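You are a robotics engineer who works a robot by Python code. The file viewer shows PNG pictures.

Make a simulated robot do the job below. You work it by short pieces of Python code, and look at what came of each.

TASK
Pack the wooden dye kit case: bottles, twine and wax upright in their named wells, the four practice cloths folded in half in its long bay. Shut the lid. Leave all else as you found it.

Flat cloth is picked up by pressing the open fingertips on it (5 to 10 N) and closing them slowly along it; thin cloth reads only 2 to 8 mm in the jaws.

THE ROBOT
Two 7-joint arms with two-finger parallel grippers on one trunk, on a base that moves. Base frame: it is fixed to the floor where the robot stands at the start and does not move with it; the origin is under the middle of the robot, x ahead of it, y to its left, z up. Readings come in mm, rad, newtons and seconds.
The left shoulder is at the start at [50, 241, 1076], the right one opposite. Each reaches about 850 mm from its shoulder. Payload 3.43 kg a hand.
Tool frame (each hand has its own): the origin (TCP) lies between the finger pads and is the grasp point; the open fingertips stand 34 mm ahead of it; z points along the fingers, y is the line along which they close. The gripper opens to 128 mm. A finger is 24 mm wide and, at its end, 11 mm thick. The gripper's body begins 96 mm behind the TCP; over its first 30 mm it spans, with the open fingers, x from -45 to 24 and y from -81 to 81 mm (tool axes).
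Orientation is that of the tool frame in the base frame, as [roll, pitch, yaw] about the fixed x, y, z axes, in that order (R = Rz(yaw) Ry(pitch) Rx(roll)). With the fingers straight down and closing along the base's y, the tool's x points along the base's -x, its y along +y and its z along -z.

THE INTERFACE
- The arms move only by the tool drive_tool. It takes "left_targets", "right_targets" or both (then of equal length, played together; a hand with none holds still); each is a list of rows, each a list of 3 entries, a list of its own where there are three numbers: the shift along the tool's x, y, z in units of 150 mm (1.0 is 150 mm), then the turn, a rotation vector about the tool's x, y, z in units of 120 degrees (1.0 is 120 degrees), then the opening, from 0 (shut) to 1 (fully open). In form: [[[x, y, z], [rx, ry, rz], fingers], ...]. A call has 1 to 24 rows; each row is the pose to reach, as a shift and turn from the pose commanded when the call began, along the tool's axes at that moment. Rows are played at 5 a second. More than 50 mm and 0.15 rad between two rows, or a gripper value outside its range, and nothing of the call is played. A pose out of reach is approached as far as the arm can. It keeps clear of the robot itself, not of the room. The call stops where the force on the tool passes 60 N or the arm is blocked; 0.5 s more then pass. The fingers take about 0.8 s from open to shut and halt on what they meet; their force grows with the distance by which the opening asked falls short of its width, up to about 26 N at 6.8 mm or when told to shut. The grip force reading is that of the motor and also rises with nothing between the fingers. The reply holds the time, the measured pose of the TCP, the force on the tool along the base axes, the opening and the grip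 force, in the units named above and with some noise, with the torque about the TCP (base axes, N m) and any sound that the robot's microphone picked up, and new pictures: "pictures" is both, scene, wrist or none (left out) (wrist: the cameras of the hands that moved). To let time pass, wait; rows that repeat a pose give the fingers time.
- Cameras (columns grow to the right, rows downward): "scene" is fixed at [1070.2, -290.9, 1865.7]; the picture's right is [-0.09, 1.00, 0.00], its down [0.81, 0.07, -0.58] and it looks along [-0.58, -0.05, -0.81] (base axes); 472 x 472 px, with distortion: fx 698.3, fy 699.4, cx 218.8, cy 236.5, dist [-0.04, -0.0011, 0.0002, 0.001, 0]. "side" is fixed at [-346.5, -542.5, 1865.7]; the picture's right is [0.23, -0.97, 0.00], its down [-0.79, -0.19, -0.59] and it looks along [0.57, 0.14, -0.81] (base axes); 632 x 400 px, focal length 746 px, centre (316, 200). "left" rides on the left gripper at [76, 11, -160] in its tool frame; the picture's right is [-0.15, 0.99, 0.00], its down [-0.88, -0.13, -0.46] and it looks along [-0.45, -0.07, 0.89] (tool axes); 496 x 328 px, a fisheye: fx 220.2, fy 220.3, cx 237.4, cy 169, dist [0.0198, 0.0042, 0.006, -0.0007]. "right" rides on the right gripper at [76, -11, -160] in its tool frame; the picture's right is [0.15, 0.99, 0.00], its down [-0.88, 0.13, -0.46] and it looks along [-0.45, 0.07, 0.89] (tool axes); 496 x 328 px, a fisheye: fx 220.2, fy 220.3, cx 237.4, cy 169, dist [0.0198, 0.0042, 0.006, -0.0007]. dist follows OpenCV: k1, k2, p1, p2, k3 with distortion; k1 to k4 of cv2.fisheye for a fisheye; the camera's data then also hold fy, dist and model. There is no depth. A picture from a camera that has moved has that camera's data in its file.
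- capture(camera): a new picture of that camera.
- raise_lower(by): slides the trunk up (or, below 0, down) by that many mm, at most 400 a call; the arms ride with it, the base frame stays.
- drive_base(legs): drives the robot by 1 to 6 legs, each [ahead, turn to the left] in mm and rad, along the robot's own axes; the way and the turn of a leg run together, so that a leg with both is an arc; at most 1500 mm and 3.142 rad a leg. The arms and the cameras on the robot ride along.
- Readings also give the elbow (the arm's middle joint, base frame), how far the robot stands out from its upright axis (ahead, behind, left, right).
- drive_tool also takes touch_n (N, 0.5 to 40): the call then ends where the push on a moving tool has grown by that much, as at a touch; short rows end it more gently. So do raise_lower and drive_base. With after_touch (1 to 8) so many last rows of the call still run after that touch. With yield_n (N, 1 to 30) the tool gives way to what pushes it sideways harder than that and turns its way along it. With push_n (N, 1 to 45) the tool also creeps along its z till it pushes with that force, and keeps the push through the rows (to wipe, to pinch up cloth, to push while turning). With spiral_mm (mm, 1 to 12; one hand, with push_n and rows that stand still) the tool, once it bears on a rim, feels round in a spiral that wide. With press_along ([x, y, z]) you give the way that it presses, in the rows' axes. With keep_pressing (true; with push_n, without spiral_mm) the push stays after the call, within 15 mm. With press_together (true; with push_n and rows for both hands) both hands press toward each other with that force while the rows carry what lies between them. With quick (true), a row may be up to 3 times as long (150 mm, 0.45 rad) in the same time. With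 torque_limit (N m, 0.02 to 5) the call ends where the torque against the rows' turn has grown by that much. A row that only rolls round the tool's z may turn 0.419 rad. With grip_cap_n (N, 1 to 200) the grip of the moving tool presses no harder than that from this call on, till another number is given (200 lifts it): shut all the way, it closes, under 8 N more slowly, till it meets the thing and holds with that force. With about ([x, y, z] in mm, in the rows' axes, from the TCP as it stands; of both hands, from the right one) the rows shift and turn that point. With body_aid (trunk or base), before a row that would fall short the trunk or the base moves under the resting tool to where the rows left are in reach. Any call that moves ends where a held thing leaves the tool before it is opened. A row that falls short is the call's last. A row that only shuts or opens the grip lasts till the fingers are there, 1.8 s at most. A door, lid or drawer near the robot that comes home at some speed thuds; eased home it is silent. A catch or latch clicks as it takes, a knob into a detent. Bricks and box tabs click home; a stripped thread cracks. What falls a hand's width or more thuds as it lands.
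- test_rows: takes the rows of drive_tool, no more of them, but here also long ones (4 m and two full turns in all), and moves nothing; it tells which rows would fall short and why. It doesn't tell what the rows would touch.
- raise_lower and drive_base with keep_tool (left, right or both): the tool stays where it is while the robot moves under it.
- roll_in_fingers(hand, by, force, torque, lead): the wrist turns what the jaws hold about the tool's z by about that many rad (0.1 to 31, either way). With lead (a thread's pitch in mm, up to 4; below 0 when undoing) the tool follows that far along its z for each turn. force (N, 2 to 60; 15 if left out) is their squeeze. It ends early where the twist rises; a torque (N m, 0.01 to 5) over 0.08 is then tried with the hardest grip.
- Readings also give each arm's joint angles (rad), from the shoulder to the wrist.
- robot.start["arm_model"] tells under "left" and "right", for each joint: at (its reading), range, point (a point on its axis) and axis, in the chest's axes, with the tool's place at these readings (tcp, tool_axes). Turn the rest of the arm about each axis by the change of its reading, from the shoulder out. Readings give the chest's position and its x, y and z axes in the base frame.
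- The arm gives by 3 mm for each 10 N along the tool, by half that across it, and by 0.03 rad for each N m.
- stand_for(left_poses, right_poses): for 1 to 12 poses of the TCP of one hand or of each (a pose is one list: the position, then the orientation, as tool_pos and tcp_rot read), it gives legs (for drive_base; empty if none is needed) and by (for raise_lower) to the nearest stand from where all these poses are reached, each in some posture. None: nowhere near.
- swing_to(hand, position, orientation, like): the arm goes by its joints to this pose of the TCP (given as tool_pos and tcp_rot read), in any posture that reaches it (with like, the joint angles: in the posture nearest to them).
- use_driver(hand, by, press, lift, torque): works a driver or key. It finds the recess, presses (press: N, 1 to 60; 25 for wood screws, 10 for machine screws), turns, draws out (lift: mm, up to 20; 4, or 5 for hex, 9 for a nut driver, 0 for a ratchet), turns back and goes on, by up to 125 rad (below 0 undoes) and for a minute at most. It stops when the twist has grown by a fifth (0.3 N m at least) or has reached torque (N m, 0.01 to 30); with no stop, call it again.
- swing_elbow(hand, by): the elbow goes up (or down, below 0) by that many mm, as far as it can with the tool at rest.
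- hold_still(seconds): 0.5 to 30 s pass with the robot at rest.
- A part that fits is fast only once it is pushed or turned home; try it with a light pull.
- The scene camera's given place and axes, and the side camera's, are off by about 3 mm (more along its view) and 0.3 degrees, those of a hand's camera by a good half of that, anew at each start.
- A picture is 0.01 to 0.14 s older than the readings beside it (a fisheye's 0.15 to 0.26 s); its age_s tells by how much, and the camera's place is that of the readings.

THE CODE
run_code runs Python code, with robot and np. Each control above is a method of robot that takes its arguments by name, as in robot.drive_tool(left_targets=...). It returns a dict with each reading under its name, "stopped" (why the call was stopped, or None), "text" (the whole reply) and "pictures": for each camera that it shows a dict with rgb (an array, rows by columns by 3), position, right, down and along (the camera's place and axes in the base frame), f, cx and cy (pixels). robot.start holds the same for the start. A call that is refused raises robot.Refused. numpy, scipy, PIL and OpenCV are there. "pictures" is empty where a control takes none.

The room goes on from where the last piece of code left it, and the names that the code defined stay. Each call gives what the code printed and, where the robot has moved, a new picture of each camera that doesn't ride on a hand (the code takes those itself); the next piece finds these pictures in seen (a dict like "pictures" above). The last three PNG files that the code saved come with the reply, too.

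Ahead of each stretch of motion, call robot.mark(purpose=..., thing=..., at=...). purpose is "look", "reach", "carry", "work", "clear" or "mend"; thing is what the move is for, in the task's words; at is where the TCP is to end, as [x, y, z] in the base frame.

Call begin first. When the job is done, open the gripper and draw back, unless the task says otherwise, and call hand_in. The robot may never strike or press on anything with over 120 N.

Request:
begin()

```text
The code runs in /workdir/runs/start0.
clock: 0.0
left_tool_pos: [299.3, -58.8, 1013.0]
left_tcp_rot: [-3.14, -0.002, 3.14]
left_wrist_force: [0.0, 0.0, 0.0]
left_wrist_torque: [0.0, 0.0, 0.0]
left_gripper_width: 128.1
left_finger_force: 0.0
left_joint angles: [2.005, 0.054, -1.408, 1.73, -1.11, 1.669, -1.408]
left_elbow: [330.0, 238.0, 1210.0]
right_tool_pos: [204.9, -707.4, 980.0]
right_tcp_rot: [-3.142, 0.0, -3.142]
right_wrist_force: [0.0, 0.0, 0.0]
right_wrist_torque: [0.0, 0.0, 0.0]
right_gripper_width: 128.1
right_finger_force: 0.2
right_joint angles: [0.581, 2.135, -0.824, 1.295, -1.082, 1.553, 2.489]
right_elbow: [-23.0, -511.0, 1212.0]
trunk travel left (down, up): [-248.0, 153.0]
robot x, y, heading: [3.9, 0.3, 0.003]
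stands out: [390.0, 280.0, 300.0, 790.0]
chest position: [-0.0, 0.0, 1076.4]
chest axes: [[1.0, 0.0, 0.0], [0.0, 1.0, 0.0], [0.0, 0.0, 1.0]]
at 0 s; pictures: scene, side
```

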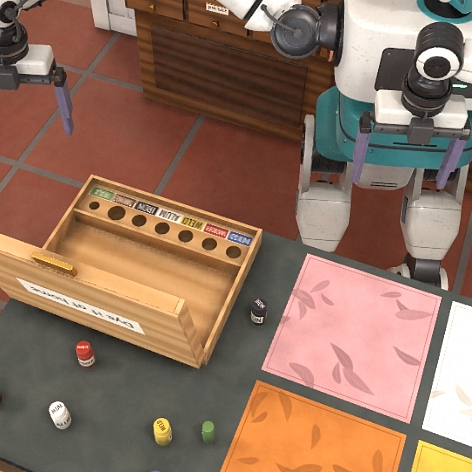

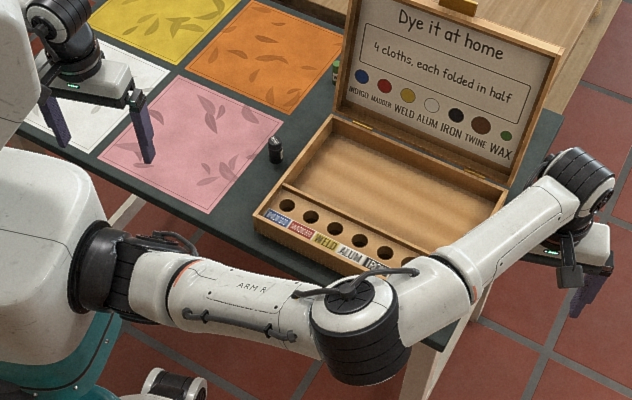

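```python
import numpy as np, cv2, json
from PIL import Image
print(robot.start.keys())
print(robot.start['arm_model'])
P={}
for c in ['scene','side','left','right']:
    r=robot.capture(camera=c)
    p=r['pictures'][c]; P[c]=p
    print(c,{k:v for k,v in p.items() if k!='rgb'})
def save(img,name,s=1):
    im=Image.fromarray(np.asarray(img).astype(np.uint8))
    if s!=1: im=im.resize((int(im.width*s),int(im.height*s)),Image.LANCZOS)
    im.save(name)
save(P['scene']['rgb'],'scene0.png',3)
save(P['side']['rgb'],'side0.png',2.5)
save(np.vstack([P['left']['rgb'],P['right']['rgb']]),'w0.png',2)
print(r['text'])
```

```text
dict_keys(['stopped', 'text', 'clock', 'left_tool_pos', 'left_tcp_rot', 'left_wrist_force', 'left_wrist_torque', 'left_gripper_width', 'left_finger_force', 'left_joint angles', 'left_elbow', 'right_tool_pos', 'right_tcp_rot', 'right_wrist_force', 'right_wrist_torque', 'right_gripper_width', 'right_finger_force', 'right_joint angles', 'right_elbow', 'trunk travel left (down, up)', 'robot x, y, heading', 'stands out', 'chest position', 'chest axes', 'pictures', 'arm_model'])
{'left': {'at': [2.00573, 0.05376, -1.40935, 1.72875, -1.10968, 1.66906, -1.40935], 'range': [[-1.15192, 2.96706], [-0.40143, 2.56563], [-2.56563, 2.56563], [0.03491, 2.51327], [-2.86234, 2.86234], [-2.00713, 2.00713], [-3.00197, 3.00197]], 'point': [[50.0, 176.7, 0.0], [50.0, 241.1, 0.0], [134.2, 246.1, 39.1], [330.3, 238.1, 133.8], [332.6, 141.8, 152.2], [299.6, -58.5, 172.6], [299.5, -58.6, 117.6]], 'axis': [[0.0, -1.0, 0.0], [-0.4213, 0.0, 0.9069], [-0.9056, -0.0537, -0.4207], [0.4236, -0.1605, -0.8915], [0.162, 0.9817, -0.0998], [0.9866, -0.1629, -0.0009], [0.0011, 0.0015, 1.0]], 'slides': [False, False, False, False, False, False, False], 'tcp': [299.3, -58.8, -63.4], 'tool_axes':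 [[-1.0, 0.0021, 0.0011], [0.0021, 1.0, -0.0015], [-0.0011, -0.0015, -1.0]]}, 'right': {'at': [0.58137, 2.13436, -0.82327, 1.29503, -1.08298, 1.55299, 2.48884], 'range': [[-1.15192, 2.96706], [-0.40143, 2.56563], [-2.56563, 2.56563], [0.03491, 2.51327], [-2.86234, 2.86234], [-2.00713, 2.00713], [-3.00197, 3.00197]], 'point': [[50.0, -176.8, 0.0], [50.0, -241.2, 0.0], [22.7, -319.8, 41.5], [-22.8, -511.0, 135.5], [42.9, -583.5, 143.2], [204.9, -707.3, 139.6], [204.9, -707.3, 84.6]], 'axis': [[0.0, -1.0, 0.0], [-0.8357, 0.0, -0.5492], [-0.2934, -0.8454, 0.4464], [0.2971, 0.3632, 0.8831], [0.7944, -0.6072, -0.0176], [0.6072, 0.7945, -0.0003], [0.0, -0.0003, -1.0]], 'slides': [False, False, False, False, False, False, False], 'tcp': [204.9, -707.4, -96.4], 'tool_axes': [[-1.0, -0.0002, 0.0], [-0.0002, 1.0, -0.0003], [0.0, -0.0003, -1.0]]}}
scene {'position': array([1070.2, -290.9, 1865.7]), 'right': array([-0.092 ,  0.9958,  0.    ]), 'down': array([ 0.8077,  0.0747, -0.5848]), 'along': array([-0.5823, -0.0538, -0.8112]), 'f': 698.3, 'cx': 218.8, 'cy': 236.5, 'fy': 699.4, 'dist': array([-0.04  , -0.0011,  0.0002,  0.001 ,  0.    ]), 'model': 'radial', 'age_s': 0.076}
side {'position': array([-346.5, -542.5, 1865.7]), 'right': array([ 0.2313, -0.9729,  0.    ]), 'down': array([-0.7867, -0.1871, -0.5883]), 'along': array([ 0.5723,  0.1361, -0.8086]), 'f': 746.4, 'cx': 316.0, 'cy': 200.0, 'age_s': 0.08}
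left {'position': array([ 224.5,  -47.3, 1173.2]), 'right': array([ 0.1476,  0.989 , -0.0023]), 'down': array([ 0.8807, -0.1304,  0.4554]), 'along': array([ 0.4501, -0.0692, -0.8903]), 'f': 220.2, 'cx': 237.4, 'cy': 169.0, 'fy': 220.3, 'dist': array([ 0.0198,  0.0042,  0.006 , -0.0007]), 'model': 'fisheye', 'age_s': 0.235}
right {'position': array([ 128.2, -718.4, 1139.6]), 'right': array([-0.1473,  0.9891, -0.0012]), 'down': array([0.8802, 0.1316, 0.4559]), 'along': array([ 0.4511,  0.0661, -0.8901]), 'f': 220.2, 'cx': 237.4, 'cy': 169.0, 'fy': 220.3, 'dist': array([ 0.0198,  0.0042,  0.006 , -0.0007]), 'model': 'fisheye', 'age_s': 0.193}
taken
at 0 s; pictures: scene0.png, side0.png, w0.png
```

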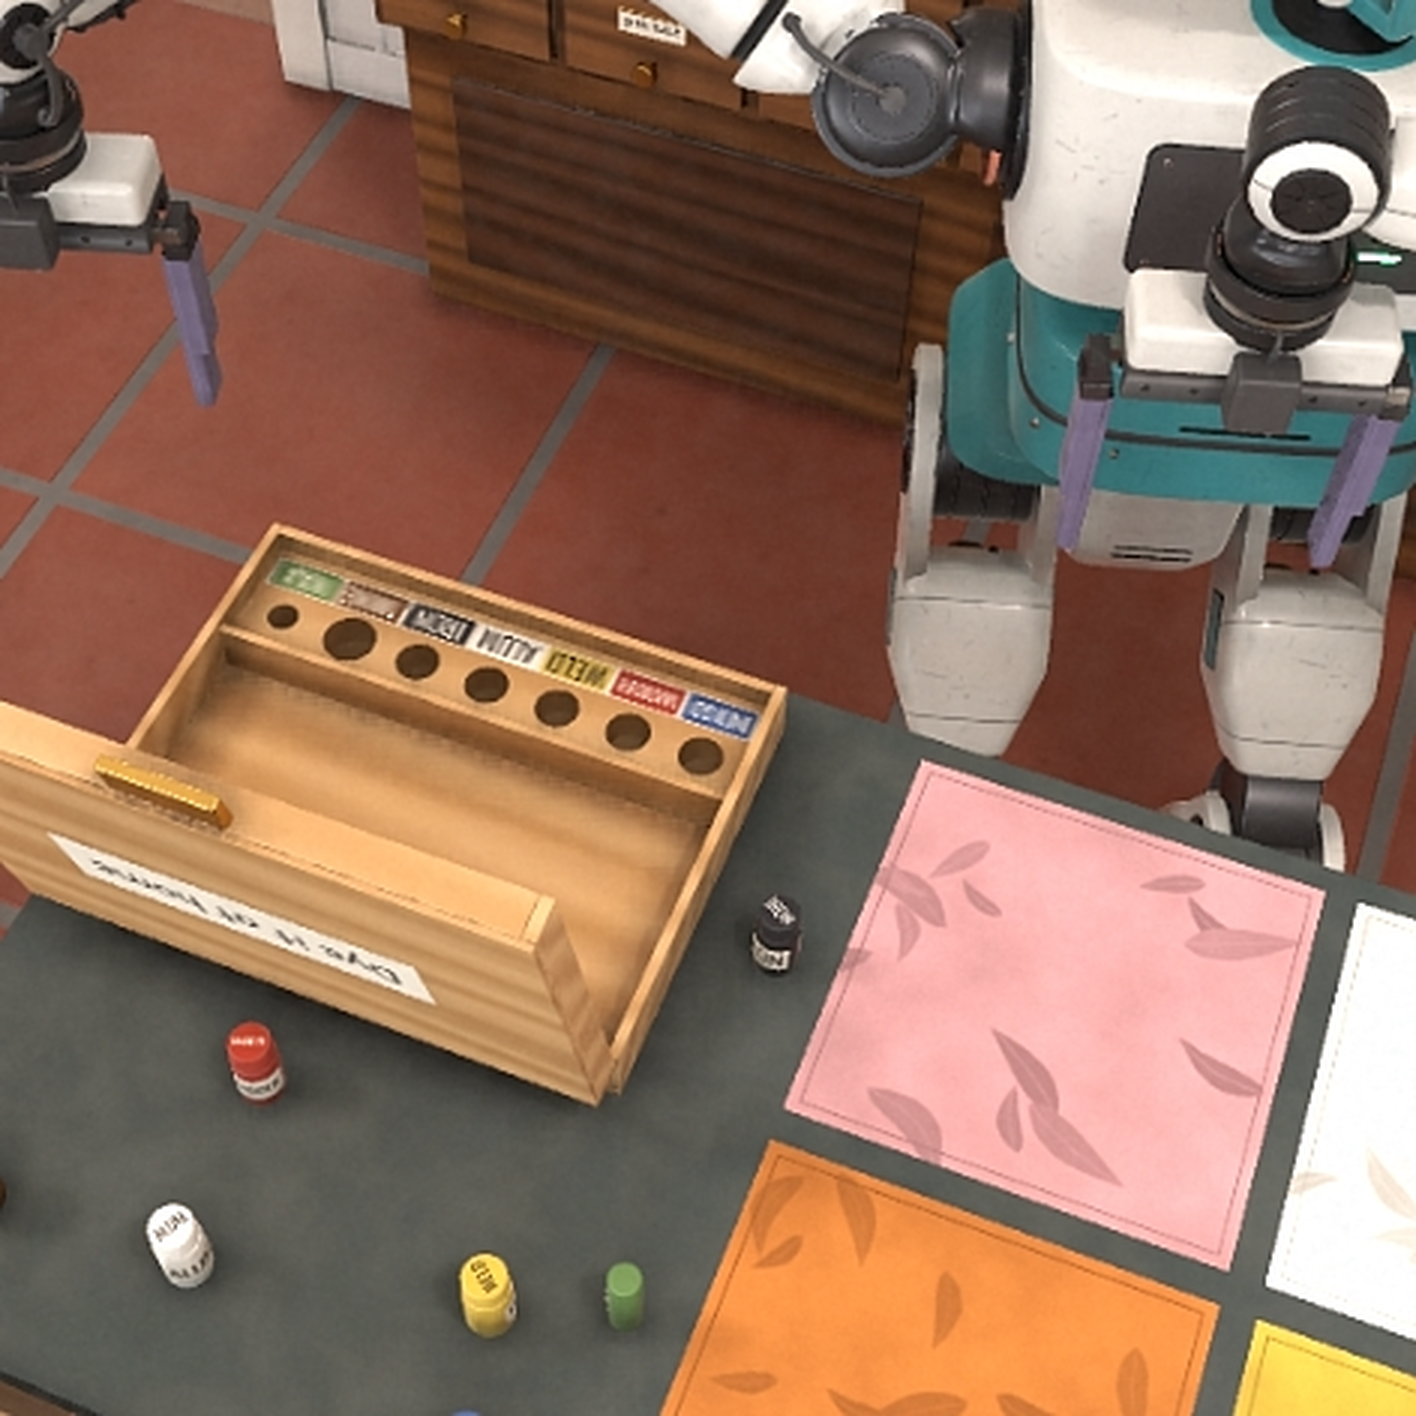

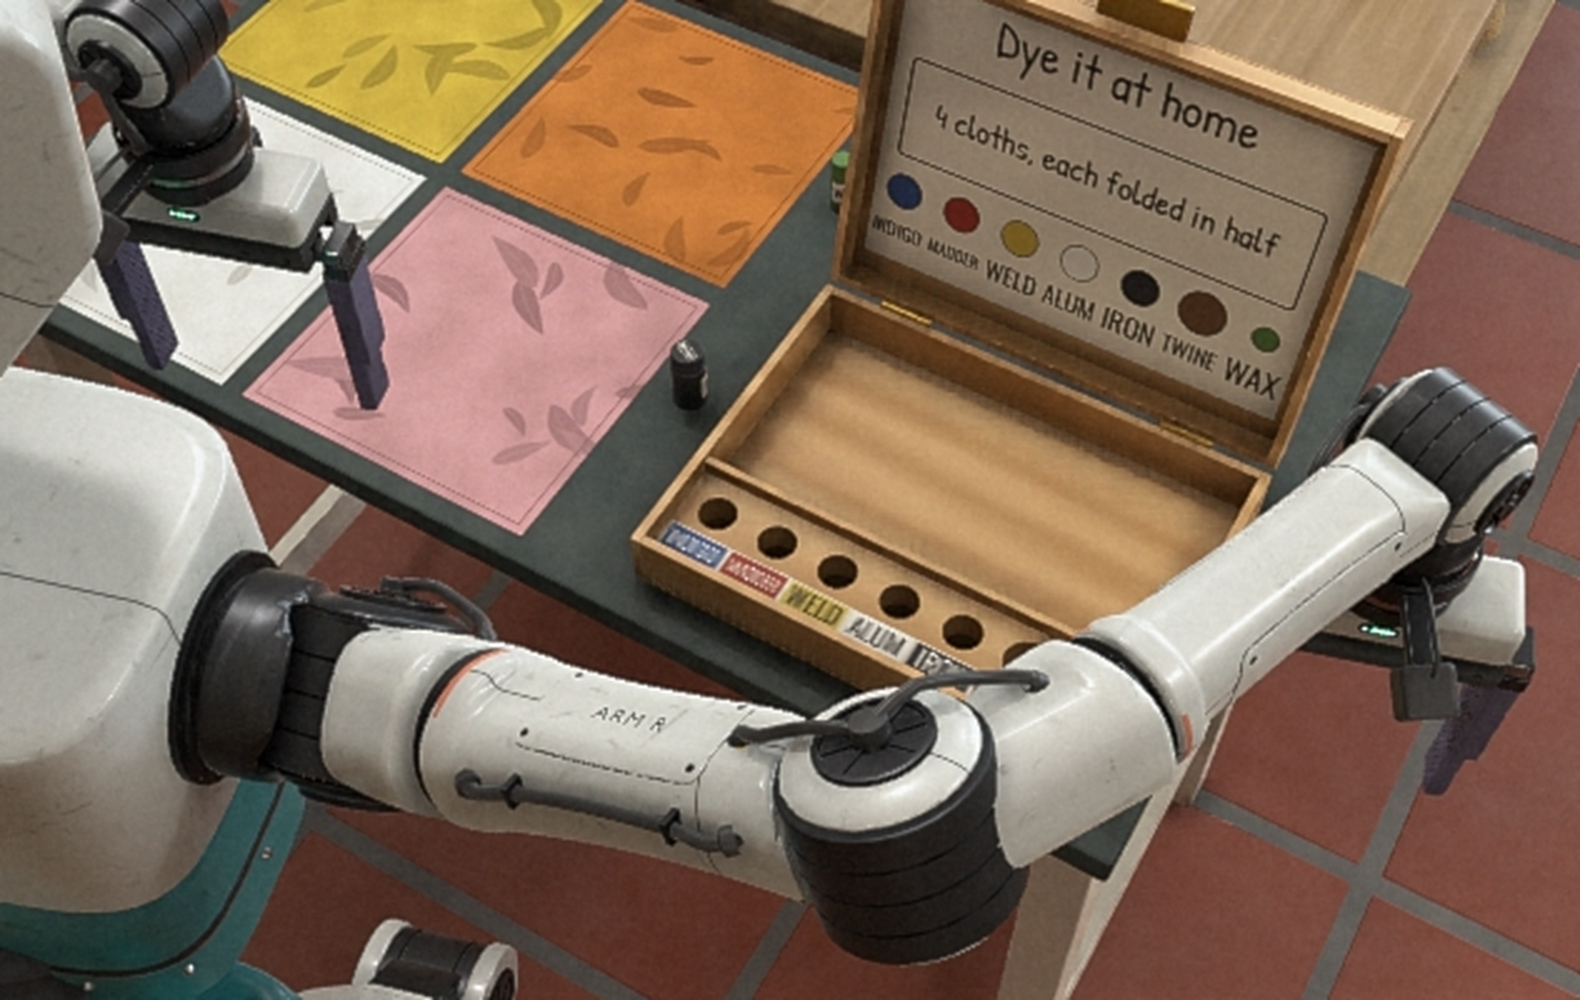

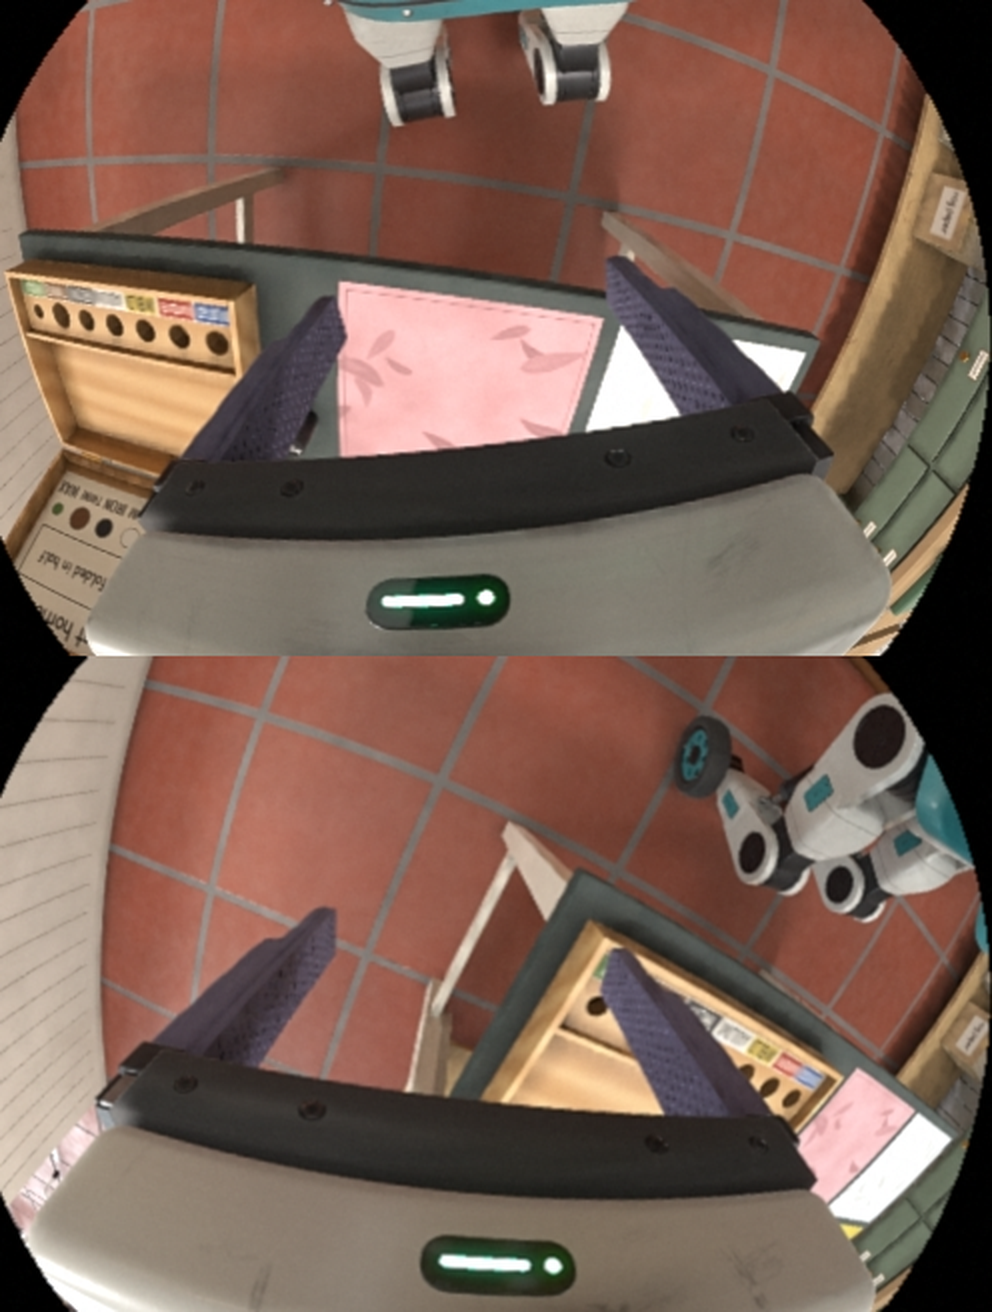

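```python
from scipy.spatial.transform import Rotation as Rot
def Kmat(p): return np.array([[p['f'],0,p['cx']],[0,p.get('fy',p['f']),p['cy']],[0,0,1.]])
def Rcam(p):
    R=np.array([p['right'],p['down'],p['along']],float)
    u,_,vt=np.linalg.svd(R); return u@vt
def proj(p,X):
    X=np.atleast_2d(np.asarray(X,float)); c=(X-p['position'])@Rcam(p).T
    m=p.get('model')
    if m=='fisheye':
        r=np.hypot(c[:,0],c[:,1]); th=np.arctan2(r,c[:,2]); k=p['dist']
        td=th*(1+k[0]*th**2+k[1]*th**4+k[2]*th**6+k[3]*th**8)
        s=td/np.maximum(r,1e-9); x=c[:,0]*s; y=c[:,1]*s
    else:
        x=c[:,0]/c[:,2]; y=c[:,1]/c[:,2]
        if m=='radial':
            k1,k2,p1,p2,k3=p['dist']; r2=x*x+y*y; d=1+k1*r2+k2*r2**2+k3*r2**3
            x,y=x*d+2*p1*x*y+p2*(r2+2*x*x), y*d+p1*(r2+2*y*y)+2*p2*x*y
    return np.stack([p['f']*x+p['cx'],p.get('fy',p['f'])*y+p['cy']],1)
def ray(p,uv):
    uv=np.asarray(uv,float); m=p.get('model')
    x=(uv[0]-p['cx'])/p['f']; y=(uv[1]-p['cy'])/p.get('fy',p['f'])
    if m=='fisheye':
        td=np.hypot(x,y); th=td; k=p['dist']
        for i in range(30): th=td/(1+k[0]*th**2+k[1]*th**4+k[2]*th**6+k[3]*th**8)
        d=np.array([x/max(td,1e-9)*np.sin(th),y/max(td,1e-9)*np.sin(th),np.cos(th)])
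    elif m=='radial':
        q=cv2.undistortPoints(uv.reshape(1,1,2),Kmat(p),np.asarray(p['dist']))[0,0]; d=np.array([q[0],q[1],1])
    else: d=np.array([x,y,1])
    d=Rcam(p).T@d; return d/np.linalg.norm(d)
def onz(p,uv,z):
    d=ray(p,uv); o=np.asarray(p['position']); return o+d*(z-o[2])/d[2]
def tri(obs):
    A=np.zeros((3,3)); b=np.zeros(3)
    for p,uv in obs:
        d=ray(p,uv); M=np.eye(3)-np.outer(d,d); A+=M; b+=M@p['position']
    X=np.linalg.solve(A,b)
    return X,[round(float(np.linalg.norm(np.cross(X-p['position'],ray(p,uv)))),1) for p,uv in obs]
def grab(c,n=4):
    ps=[robot.capture(camera=c)['pictures'][c] for i in range(n)]
    p=dict(ps[-1]); p['rgb']=np.mean([q['rgb'].astype(float) for q in ps],0).round().astype(np.uint8); return p
def up(u,v,s): return ((u+.5)/s-.5,(v+.5)/s-.5)
np.set_printoptions(precision=1,suppress=True,linewidth=150)
S0=grab('scene',8); D0=grab('side',8); L0=grab('left',6); R0=grab('right',6)
pairs={'pink near-left':((1324,891),(244,395)),'pink near-right':((923,759),(521,534)),'pink far-right':((785,1108),(710,304)),'pink far-left':((1230,1271),(447,187)),
'orange near-right':((772,1141),(726,286)),'orange near-left':((1219,1304),(464,172)),'white near-right':((1358,902),(222,382)),'white far-right':((1266,1285),(426,177)),'yel near-right':((1257,1321),(441,161)),
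'case front-left top':((787,688),(632,537)),'indigo':((700,756),(717,513)),'madder':((628,732),(777,542)),'weld':((556,708),(838,571)),'alum':((486,685),(899,602)),'iron':((417,661),(963,632)),
'iron cap':((779,909),(685,352)),'wax top':((624,1277),(843,160))}
for k,(a,b) in pairs.items():
    print(k,*tri([(S0,up(*a,3)),(D0,up(*b,2.5))]))
def ortho(p,z,x0,x1,y0,y1,res=1.0):
    # picture: up = +x, left = +y
    xs=np.arange(x1,x0,-res); ys=np.arange(y1,y0,-res)
    Xg,Yg=np.meshgrid(xs,ys,indexing='ij')
    uv=proj(p,np.stack([Xg.ravel(),Yg.ravel(),np.full(Xg.size,z)],1)).reshape(*Xg.shape,2).astype(np.float32)
    return cv2.remap(p['rgb'],uv[...,0],uv[...,1],cv2.INTER_CUBIC)
def crop(p,u0,v0,u1,v1,s,name=None):
    im=cv2.resize(p['rgb'][v0:v1,u0:u1],None,fx=s,fy=s,interpolation=cv2.INTER_CUBIC)
    if name: save(im,name)
    return im
crop(S0,0,160,280,400,5,'a.png'); crop(D0,240,0,580,300,4,'b.png'); crop(S0,0,320,280,472,5,'c.png')
```

```text
pink near-left [403.2  44.2 806.9] [2.6, 2.6]
pink near-right [ 331.4 -192.7  808. ] [3.1, 3.1]
pink far-right [ 569.9 -264.1  805.7] [2.6, 2.6]
pink far-left [642.  -26.6 805.8] [1.8, 1.8]
orange near-right [ 590.3 -270.7  805.9] [1.9, 1.9]
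orange near-left [660.8 -34.  806.3] [1.4, 1.4]
white near-right [409.7  63.5 808.4] [3.0, 3.0]
white far-right [648.   -7.6 806.4] [2.6, 2.6]
yel near-right [667.9 -13.5 806.7] [2.9, 2.9]
case front-left top [ 318.  -279.3  852. ] [2.8, 2.8]
indigo [ 361.1 -326.9  836.1] [4.0, 4.0]
madder [ 347.5 -371.8  835.8] [3.7, 3.7]
weld [ 334.1 -416.9  836. ] [3.8, 3.8]
alum [ 320.2 -461.4  835.1] [4.2, 4.2]
iron [ 306.7 -506.3  835.9] [4.1, 4.1]
iron cap [ 475.5 -274.2  859.3] [4.0, 4.0]
wax top [ 693.  -339.7  857.3] [2.9, 2.9]
at 0 s; pictures: a.png, b.png, c.png
```

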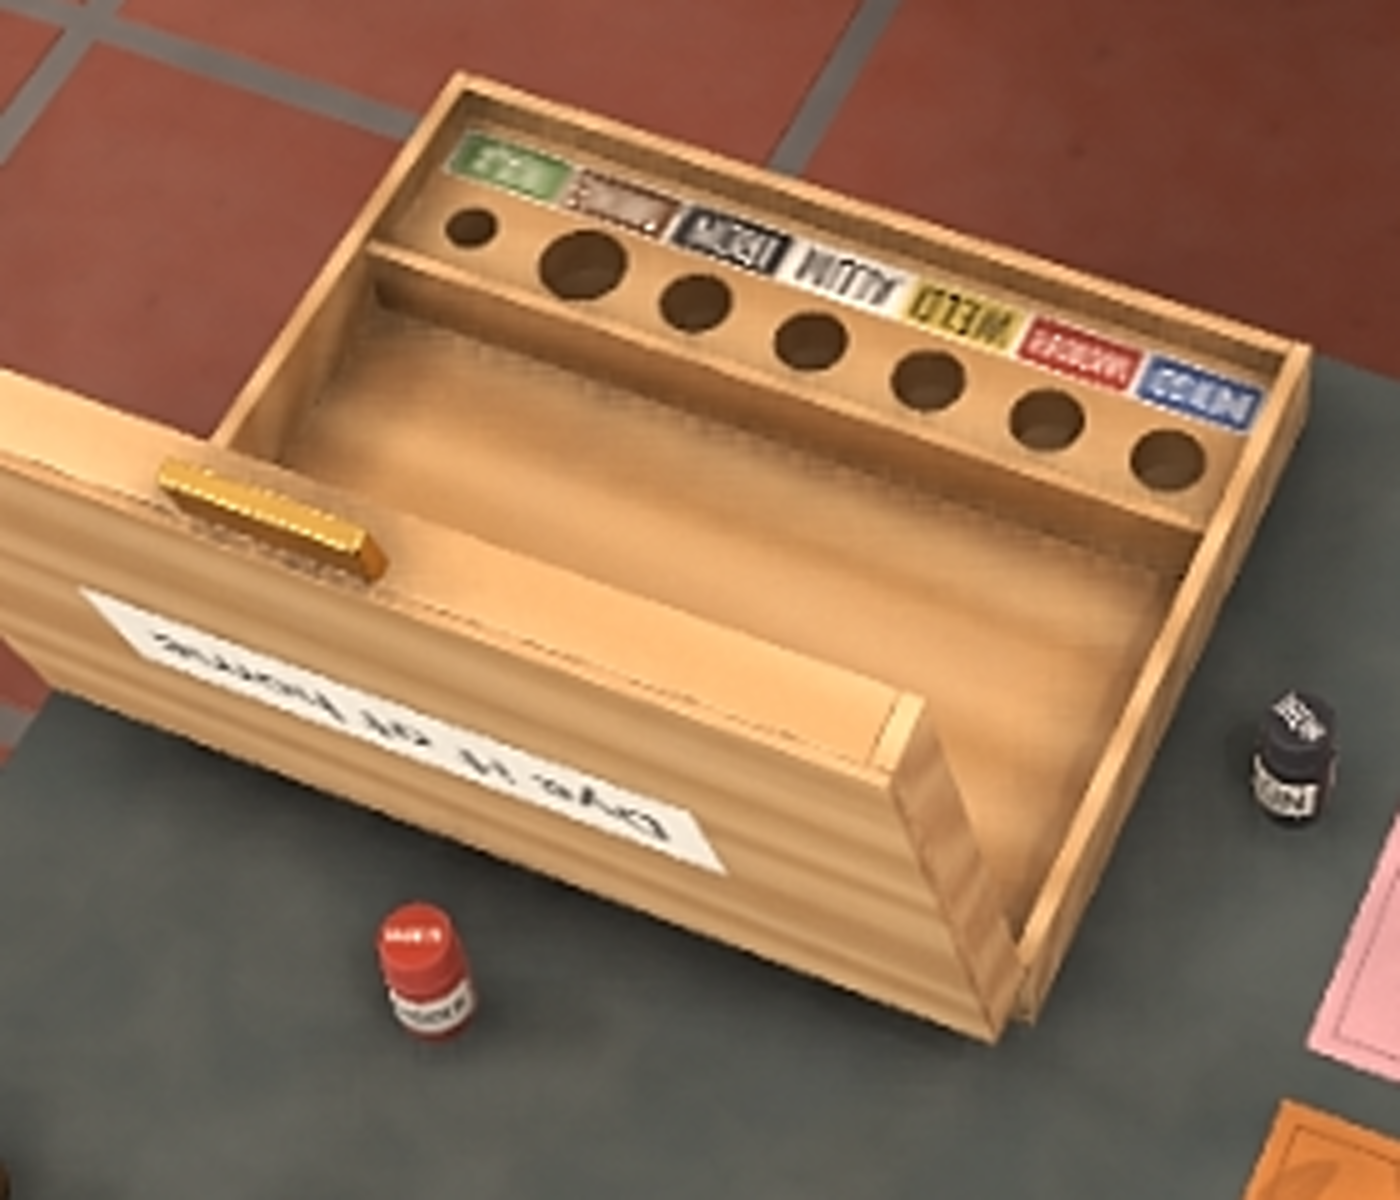

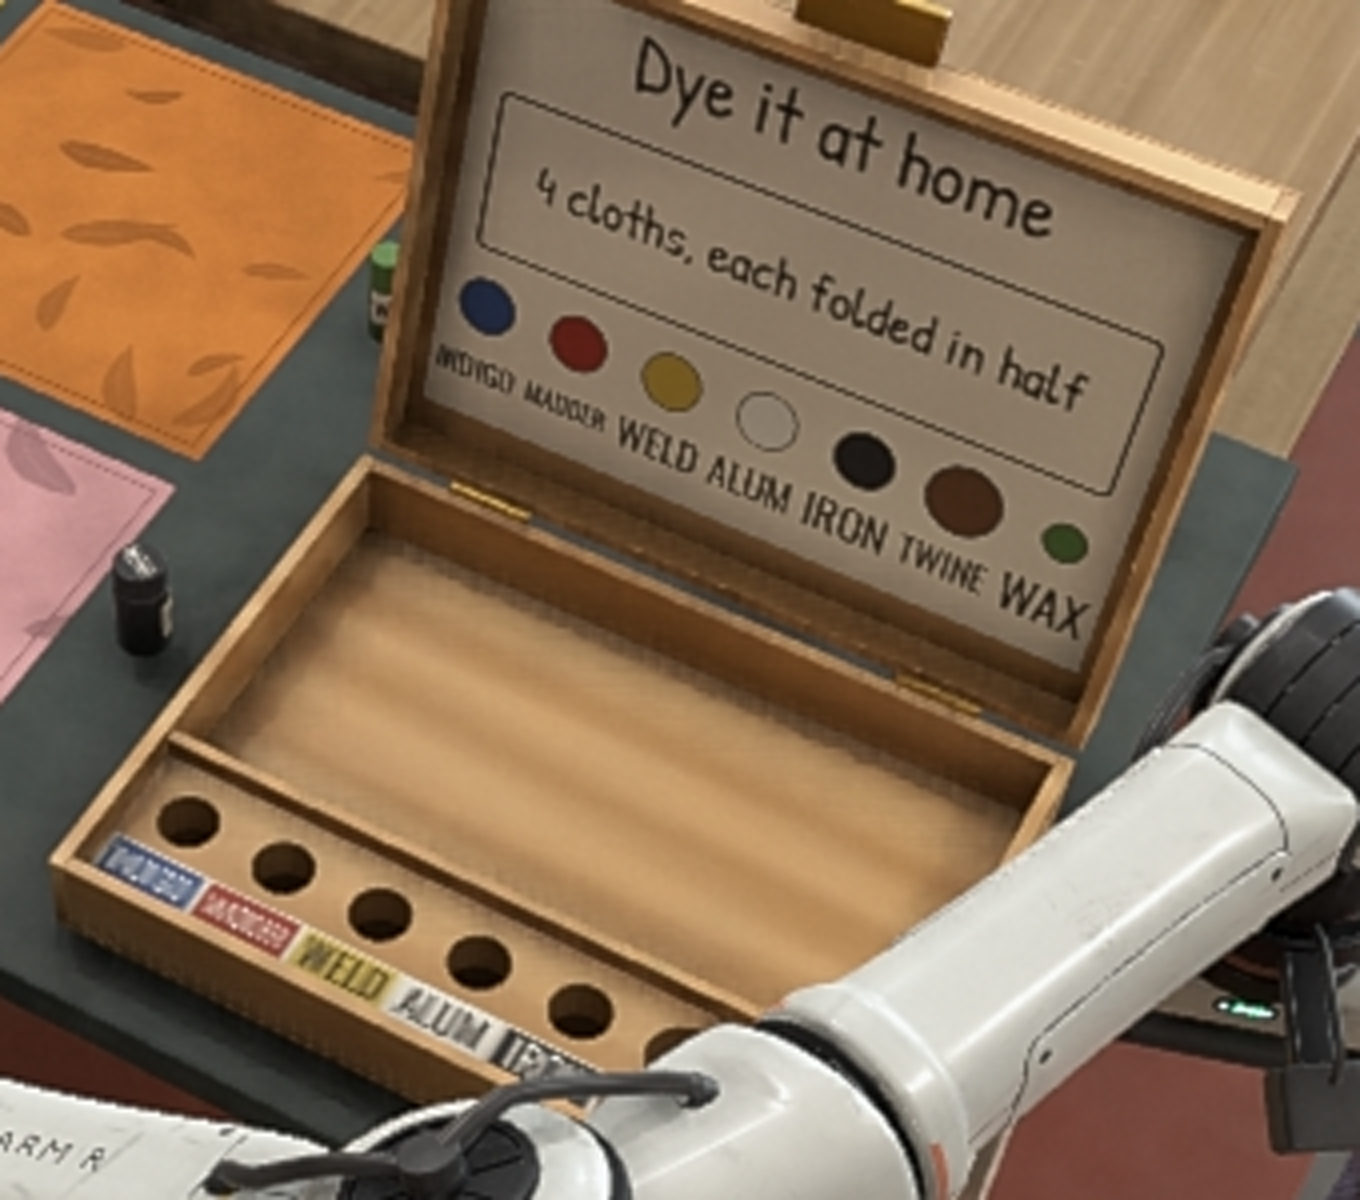

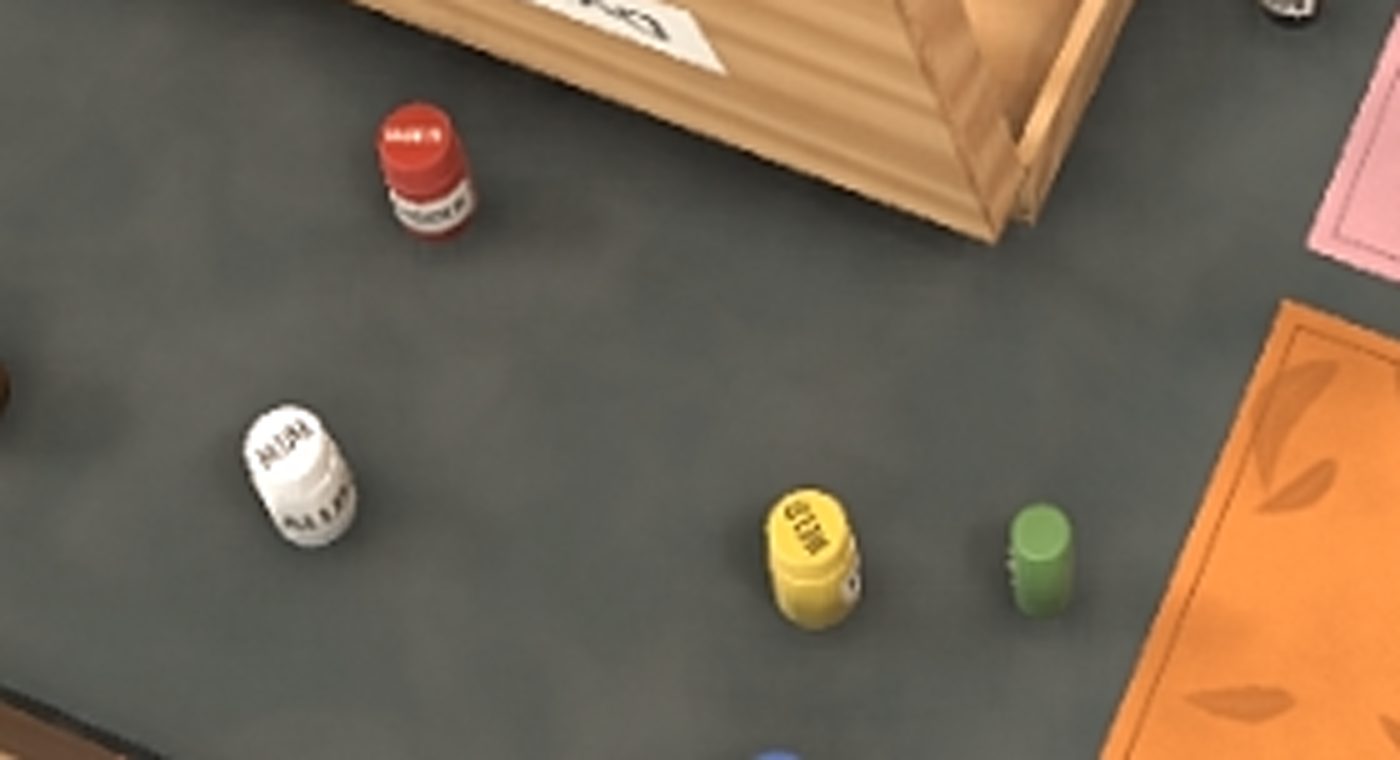

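```python
crop(L0,0,100,240,328,6,'a.png'); crop(R0,220,90,496,310,5,'b.png'); crop(L0,220,100,440,240,6,'c.png')
A5=lambda u,v:(up(u,v,5)[0],up(u,v,5)[1]+160)
C5=lambda u,v:(up(u,v,5)[0],up(u,v,5)[1]+320)
B4=lambda u,v:(up(u,v,4)[0]+240,up(u,v,4)[1])
for k,(a,b) in {'handle top right(-y) inner':((176,459),(951,8)),'back-left top':((1033,965),(366,455)),'divider left':((1203,529),(172,739))}.items():
    print(k,*tri([(S0,A5(*a)),(D0,B4(*b))]))
for k,a,z in [('case FR top',(458,71),852),('case FL top',(1311,345),852),('wax well',(471,227),836),('twine well',(583,265),836),('madder',(417,933),859),('iron',(1299,716),859)]:
    print(k,onz(S0,A5(*a),z))
for k,a,z in [('alum',(283,442),859),('weld',(807,526),859),('wax',(1042,531),857),('indigo',(778,790),859),('twine',(-45,385),830),('table far',(0,690),806),('table far',(160,755),806)]:
    print(k,onz(S0,C5(*a),z))
for k,a,z in [('case BL',(366,455),852),('case BR',(1075,760),852),('case FL',(49,861),852),('table corner',(1297,467),806)]:
    print(k,onz(D0,B4(*a),z))
print('table near right corner',onz(D0,up(1108,868,2.5),806),onz(D0,up(50,320,2.5),806))
```

```text
handle top right(-y) inner [ 588.7 -570.9 1132.3] [0.9, 0.9]
back-left top [ 570.6 -355.2  850.1] [2.2, 2.2]
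divider left [ 395.2 -311.5  845.3] [4.2, 4.2]
case FR top [ 217.7 -615.4  852. ]
case FL top [ 317.9 -282.5  852. ]
wax well [ 280.  -600.2  836. ]
twine well [ 294.  -554.9  836. ]
madder [ 582.7 -554.3  859. ]
iron [ 476.5 -277.9  859. ]
alum [ 689.  -573.9  859. ]
weld [ 699.9 -411.8  859. ]
wax [ 694.1 -341.9  857. ]
indigo [ 778.3 -409.3  859. ]
twine [ 669.7 -689.9  830. ]
table far [ 756.2 -657.9  806. ]
table far [ 770.8 -603.9  806. ]
case BL [ 568.6 -353.4  852. ]
case BR [ 467.7 -684.4  852. ]
case FL [ 316.8 -275.7  852. ]
table corner [ 705.5 -779.4  806. ]
table near right corner [ 177.2 -618.3  806. ] [438.4 219.4 806. ]
at 0 s; pictures: a.png, b.png, c.png
```

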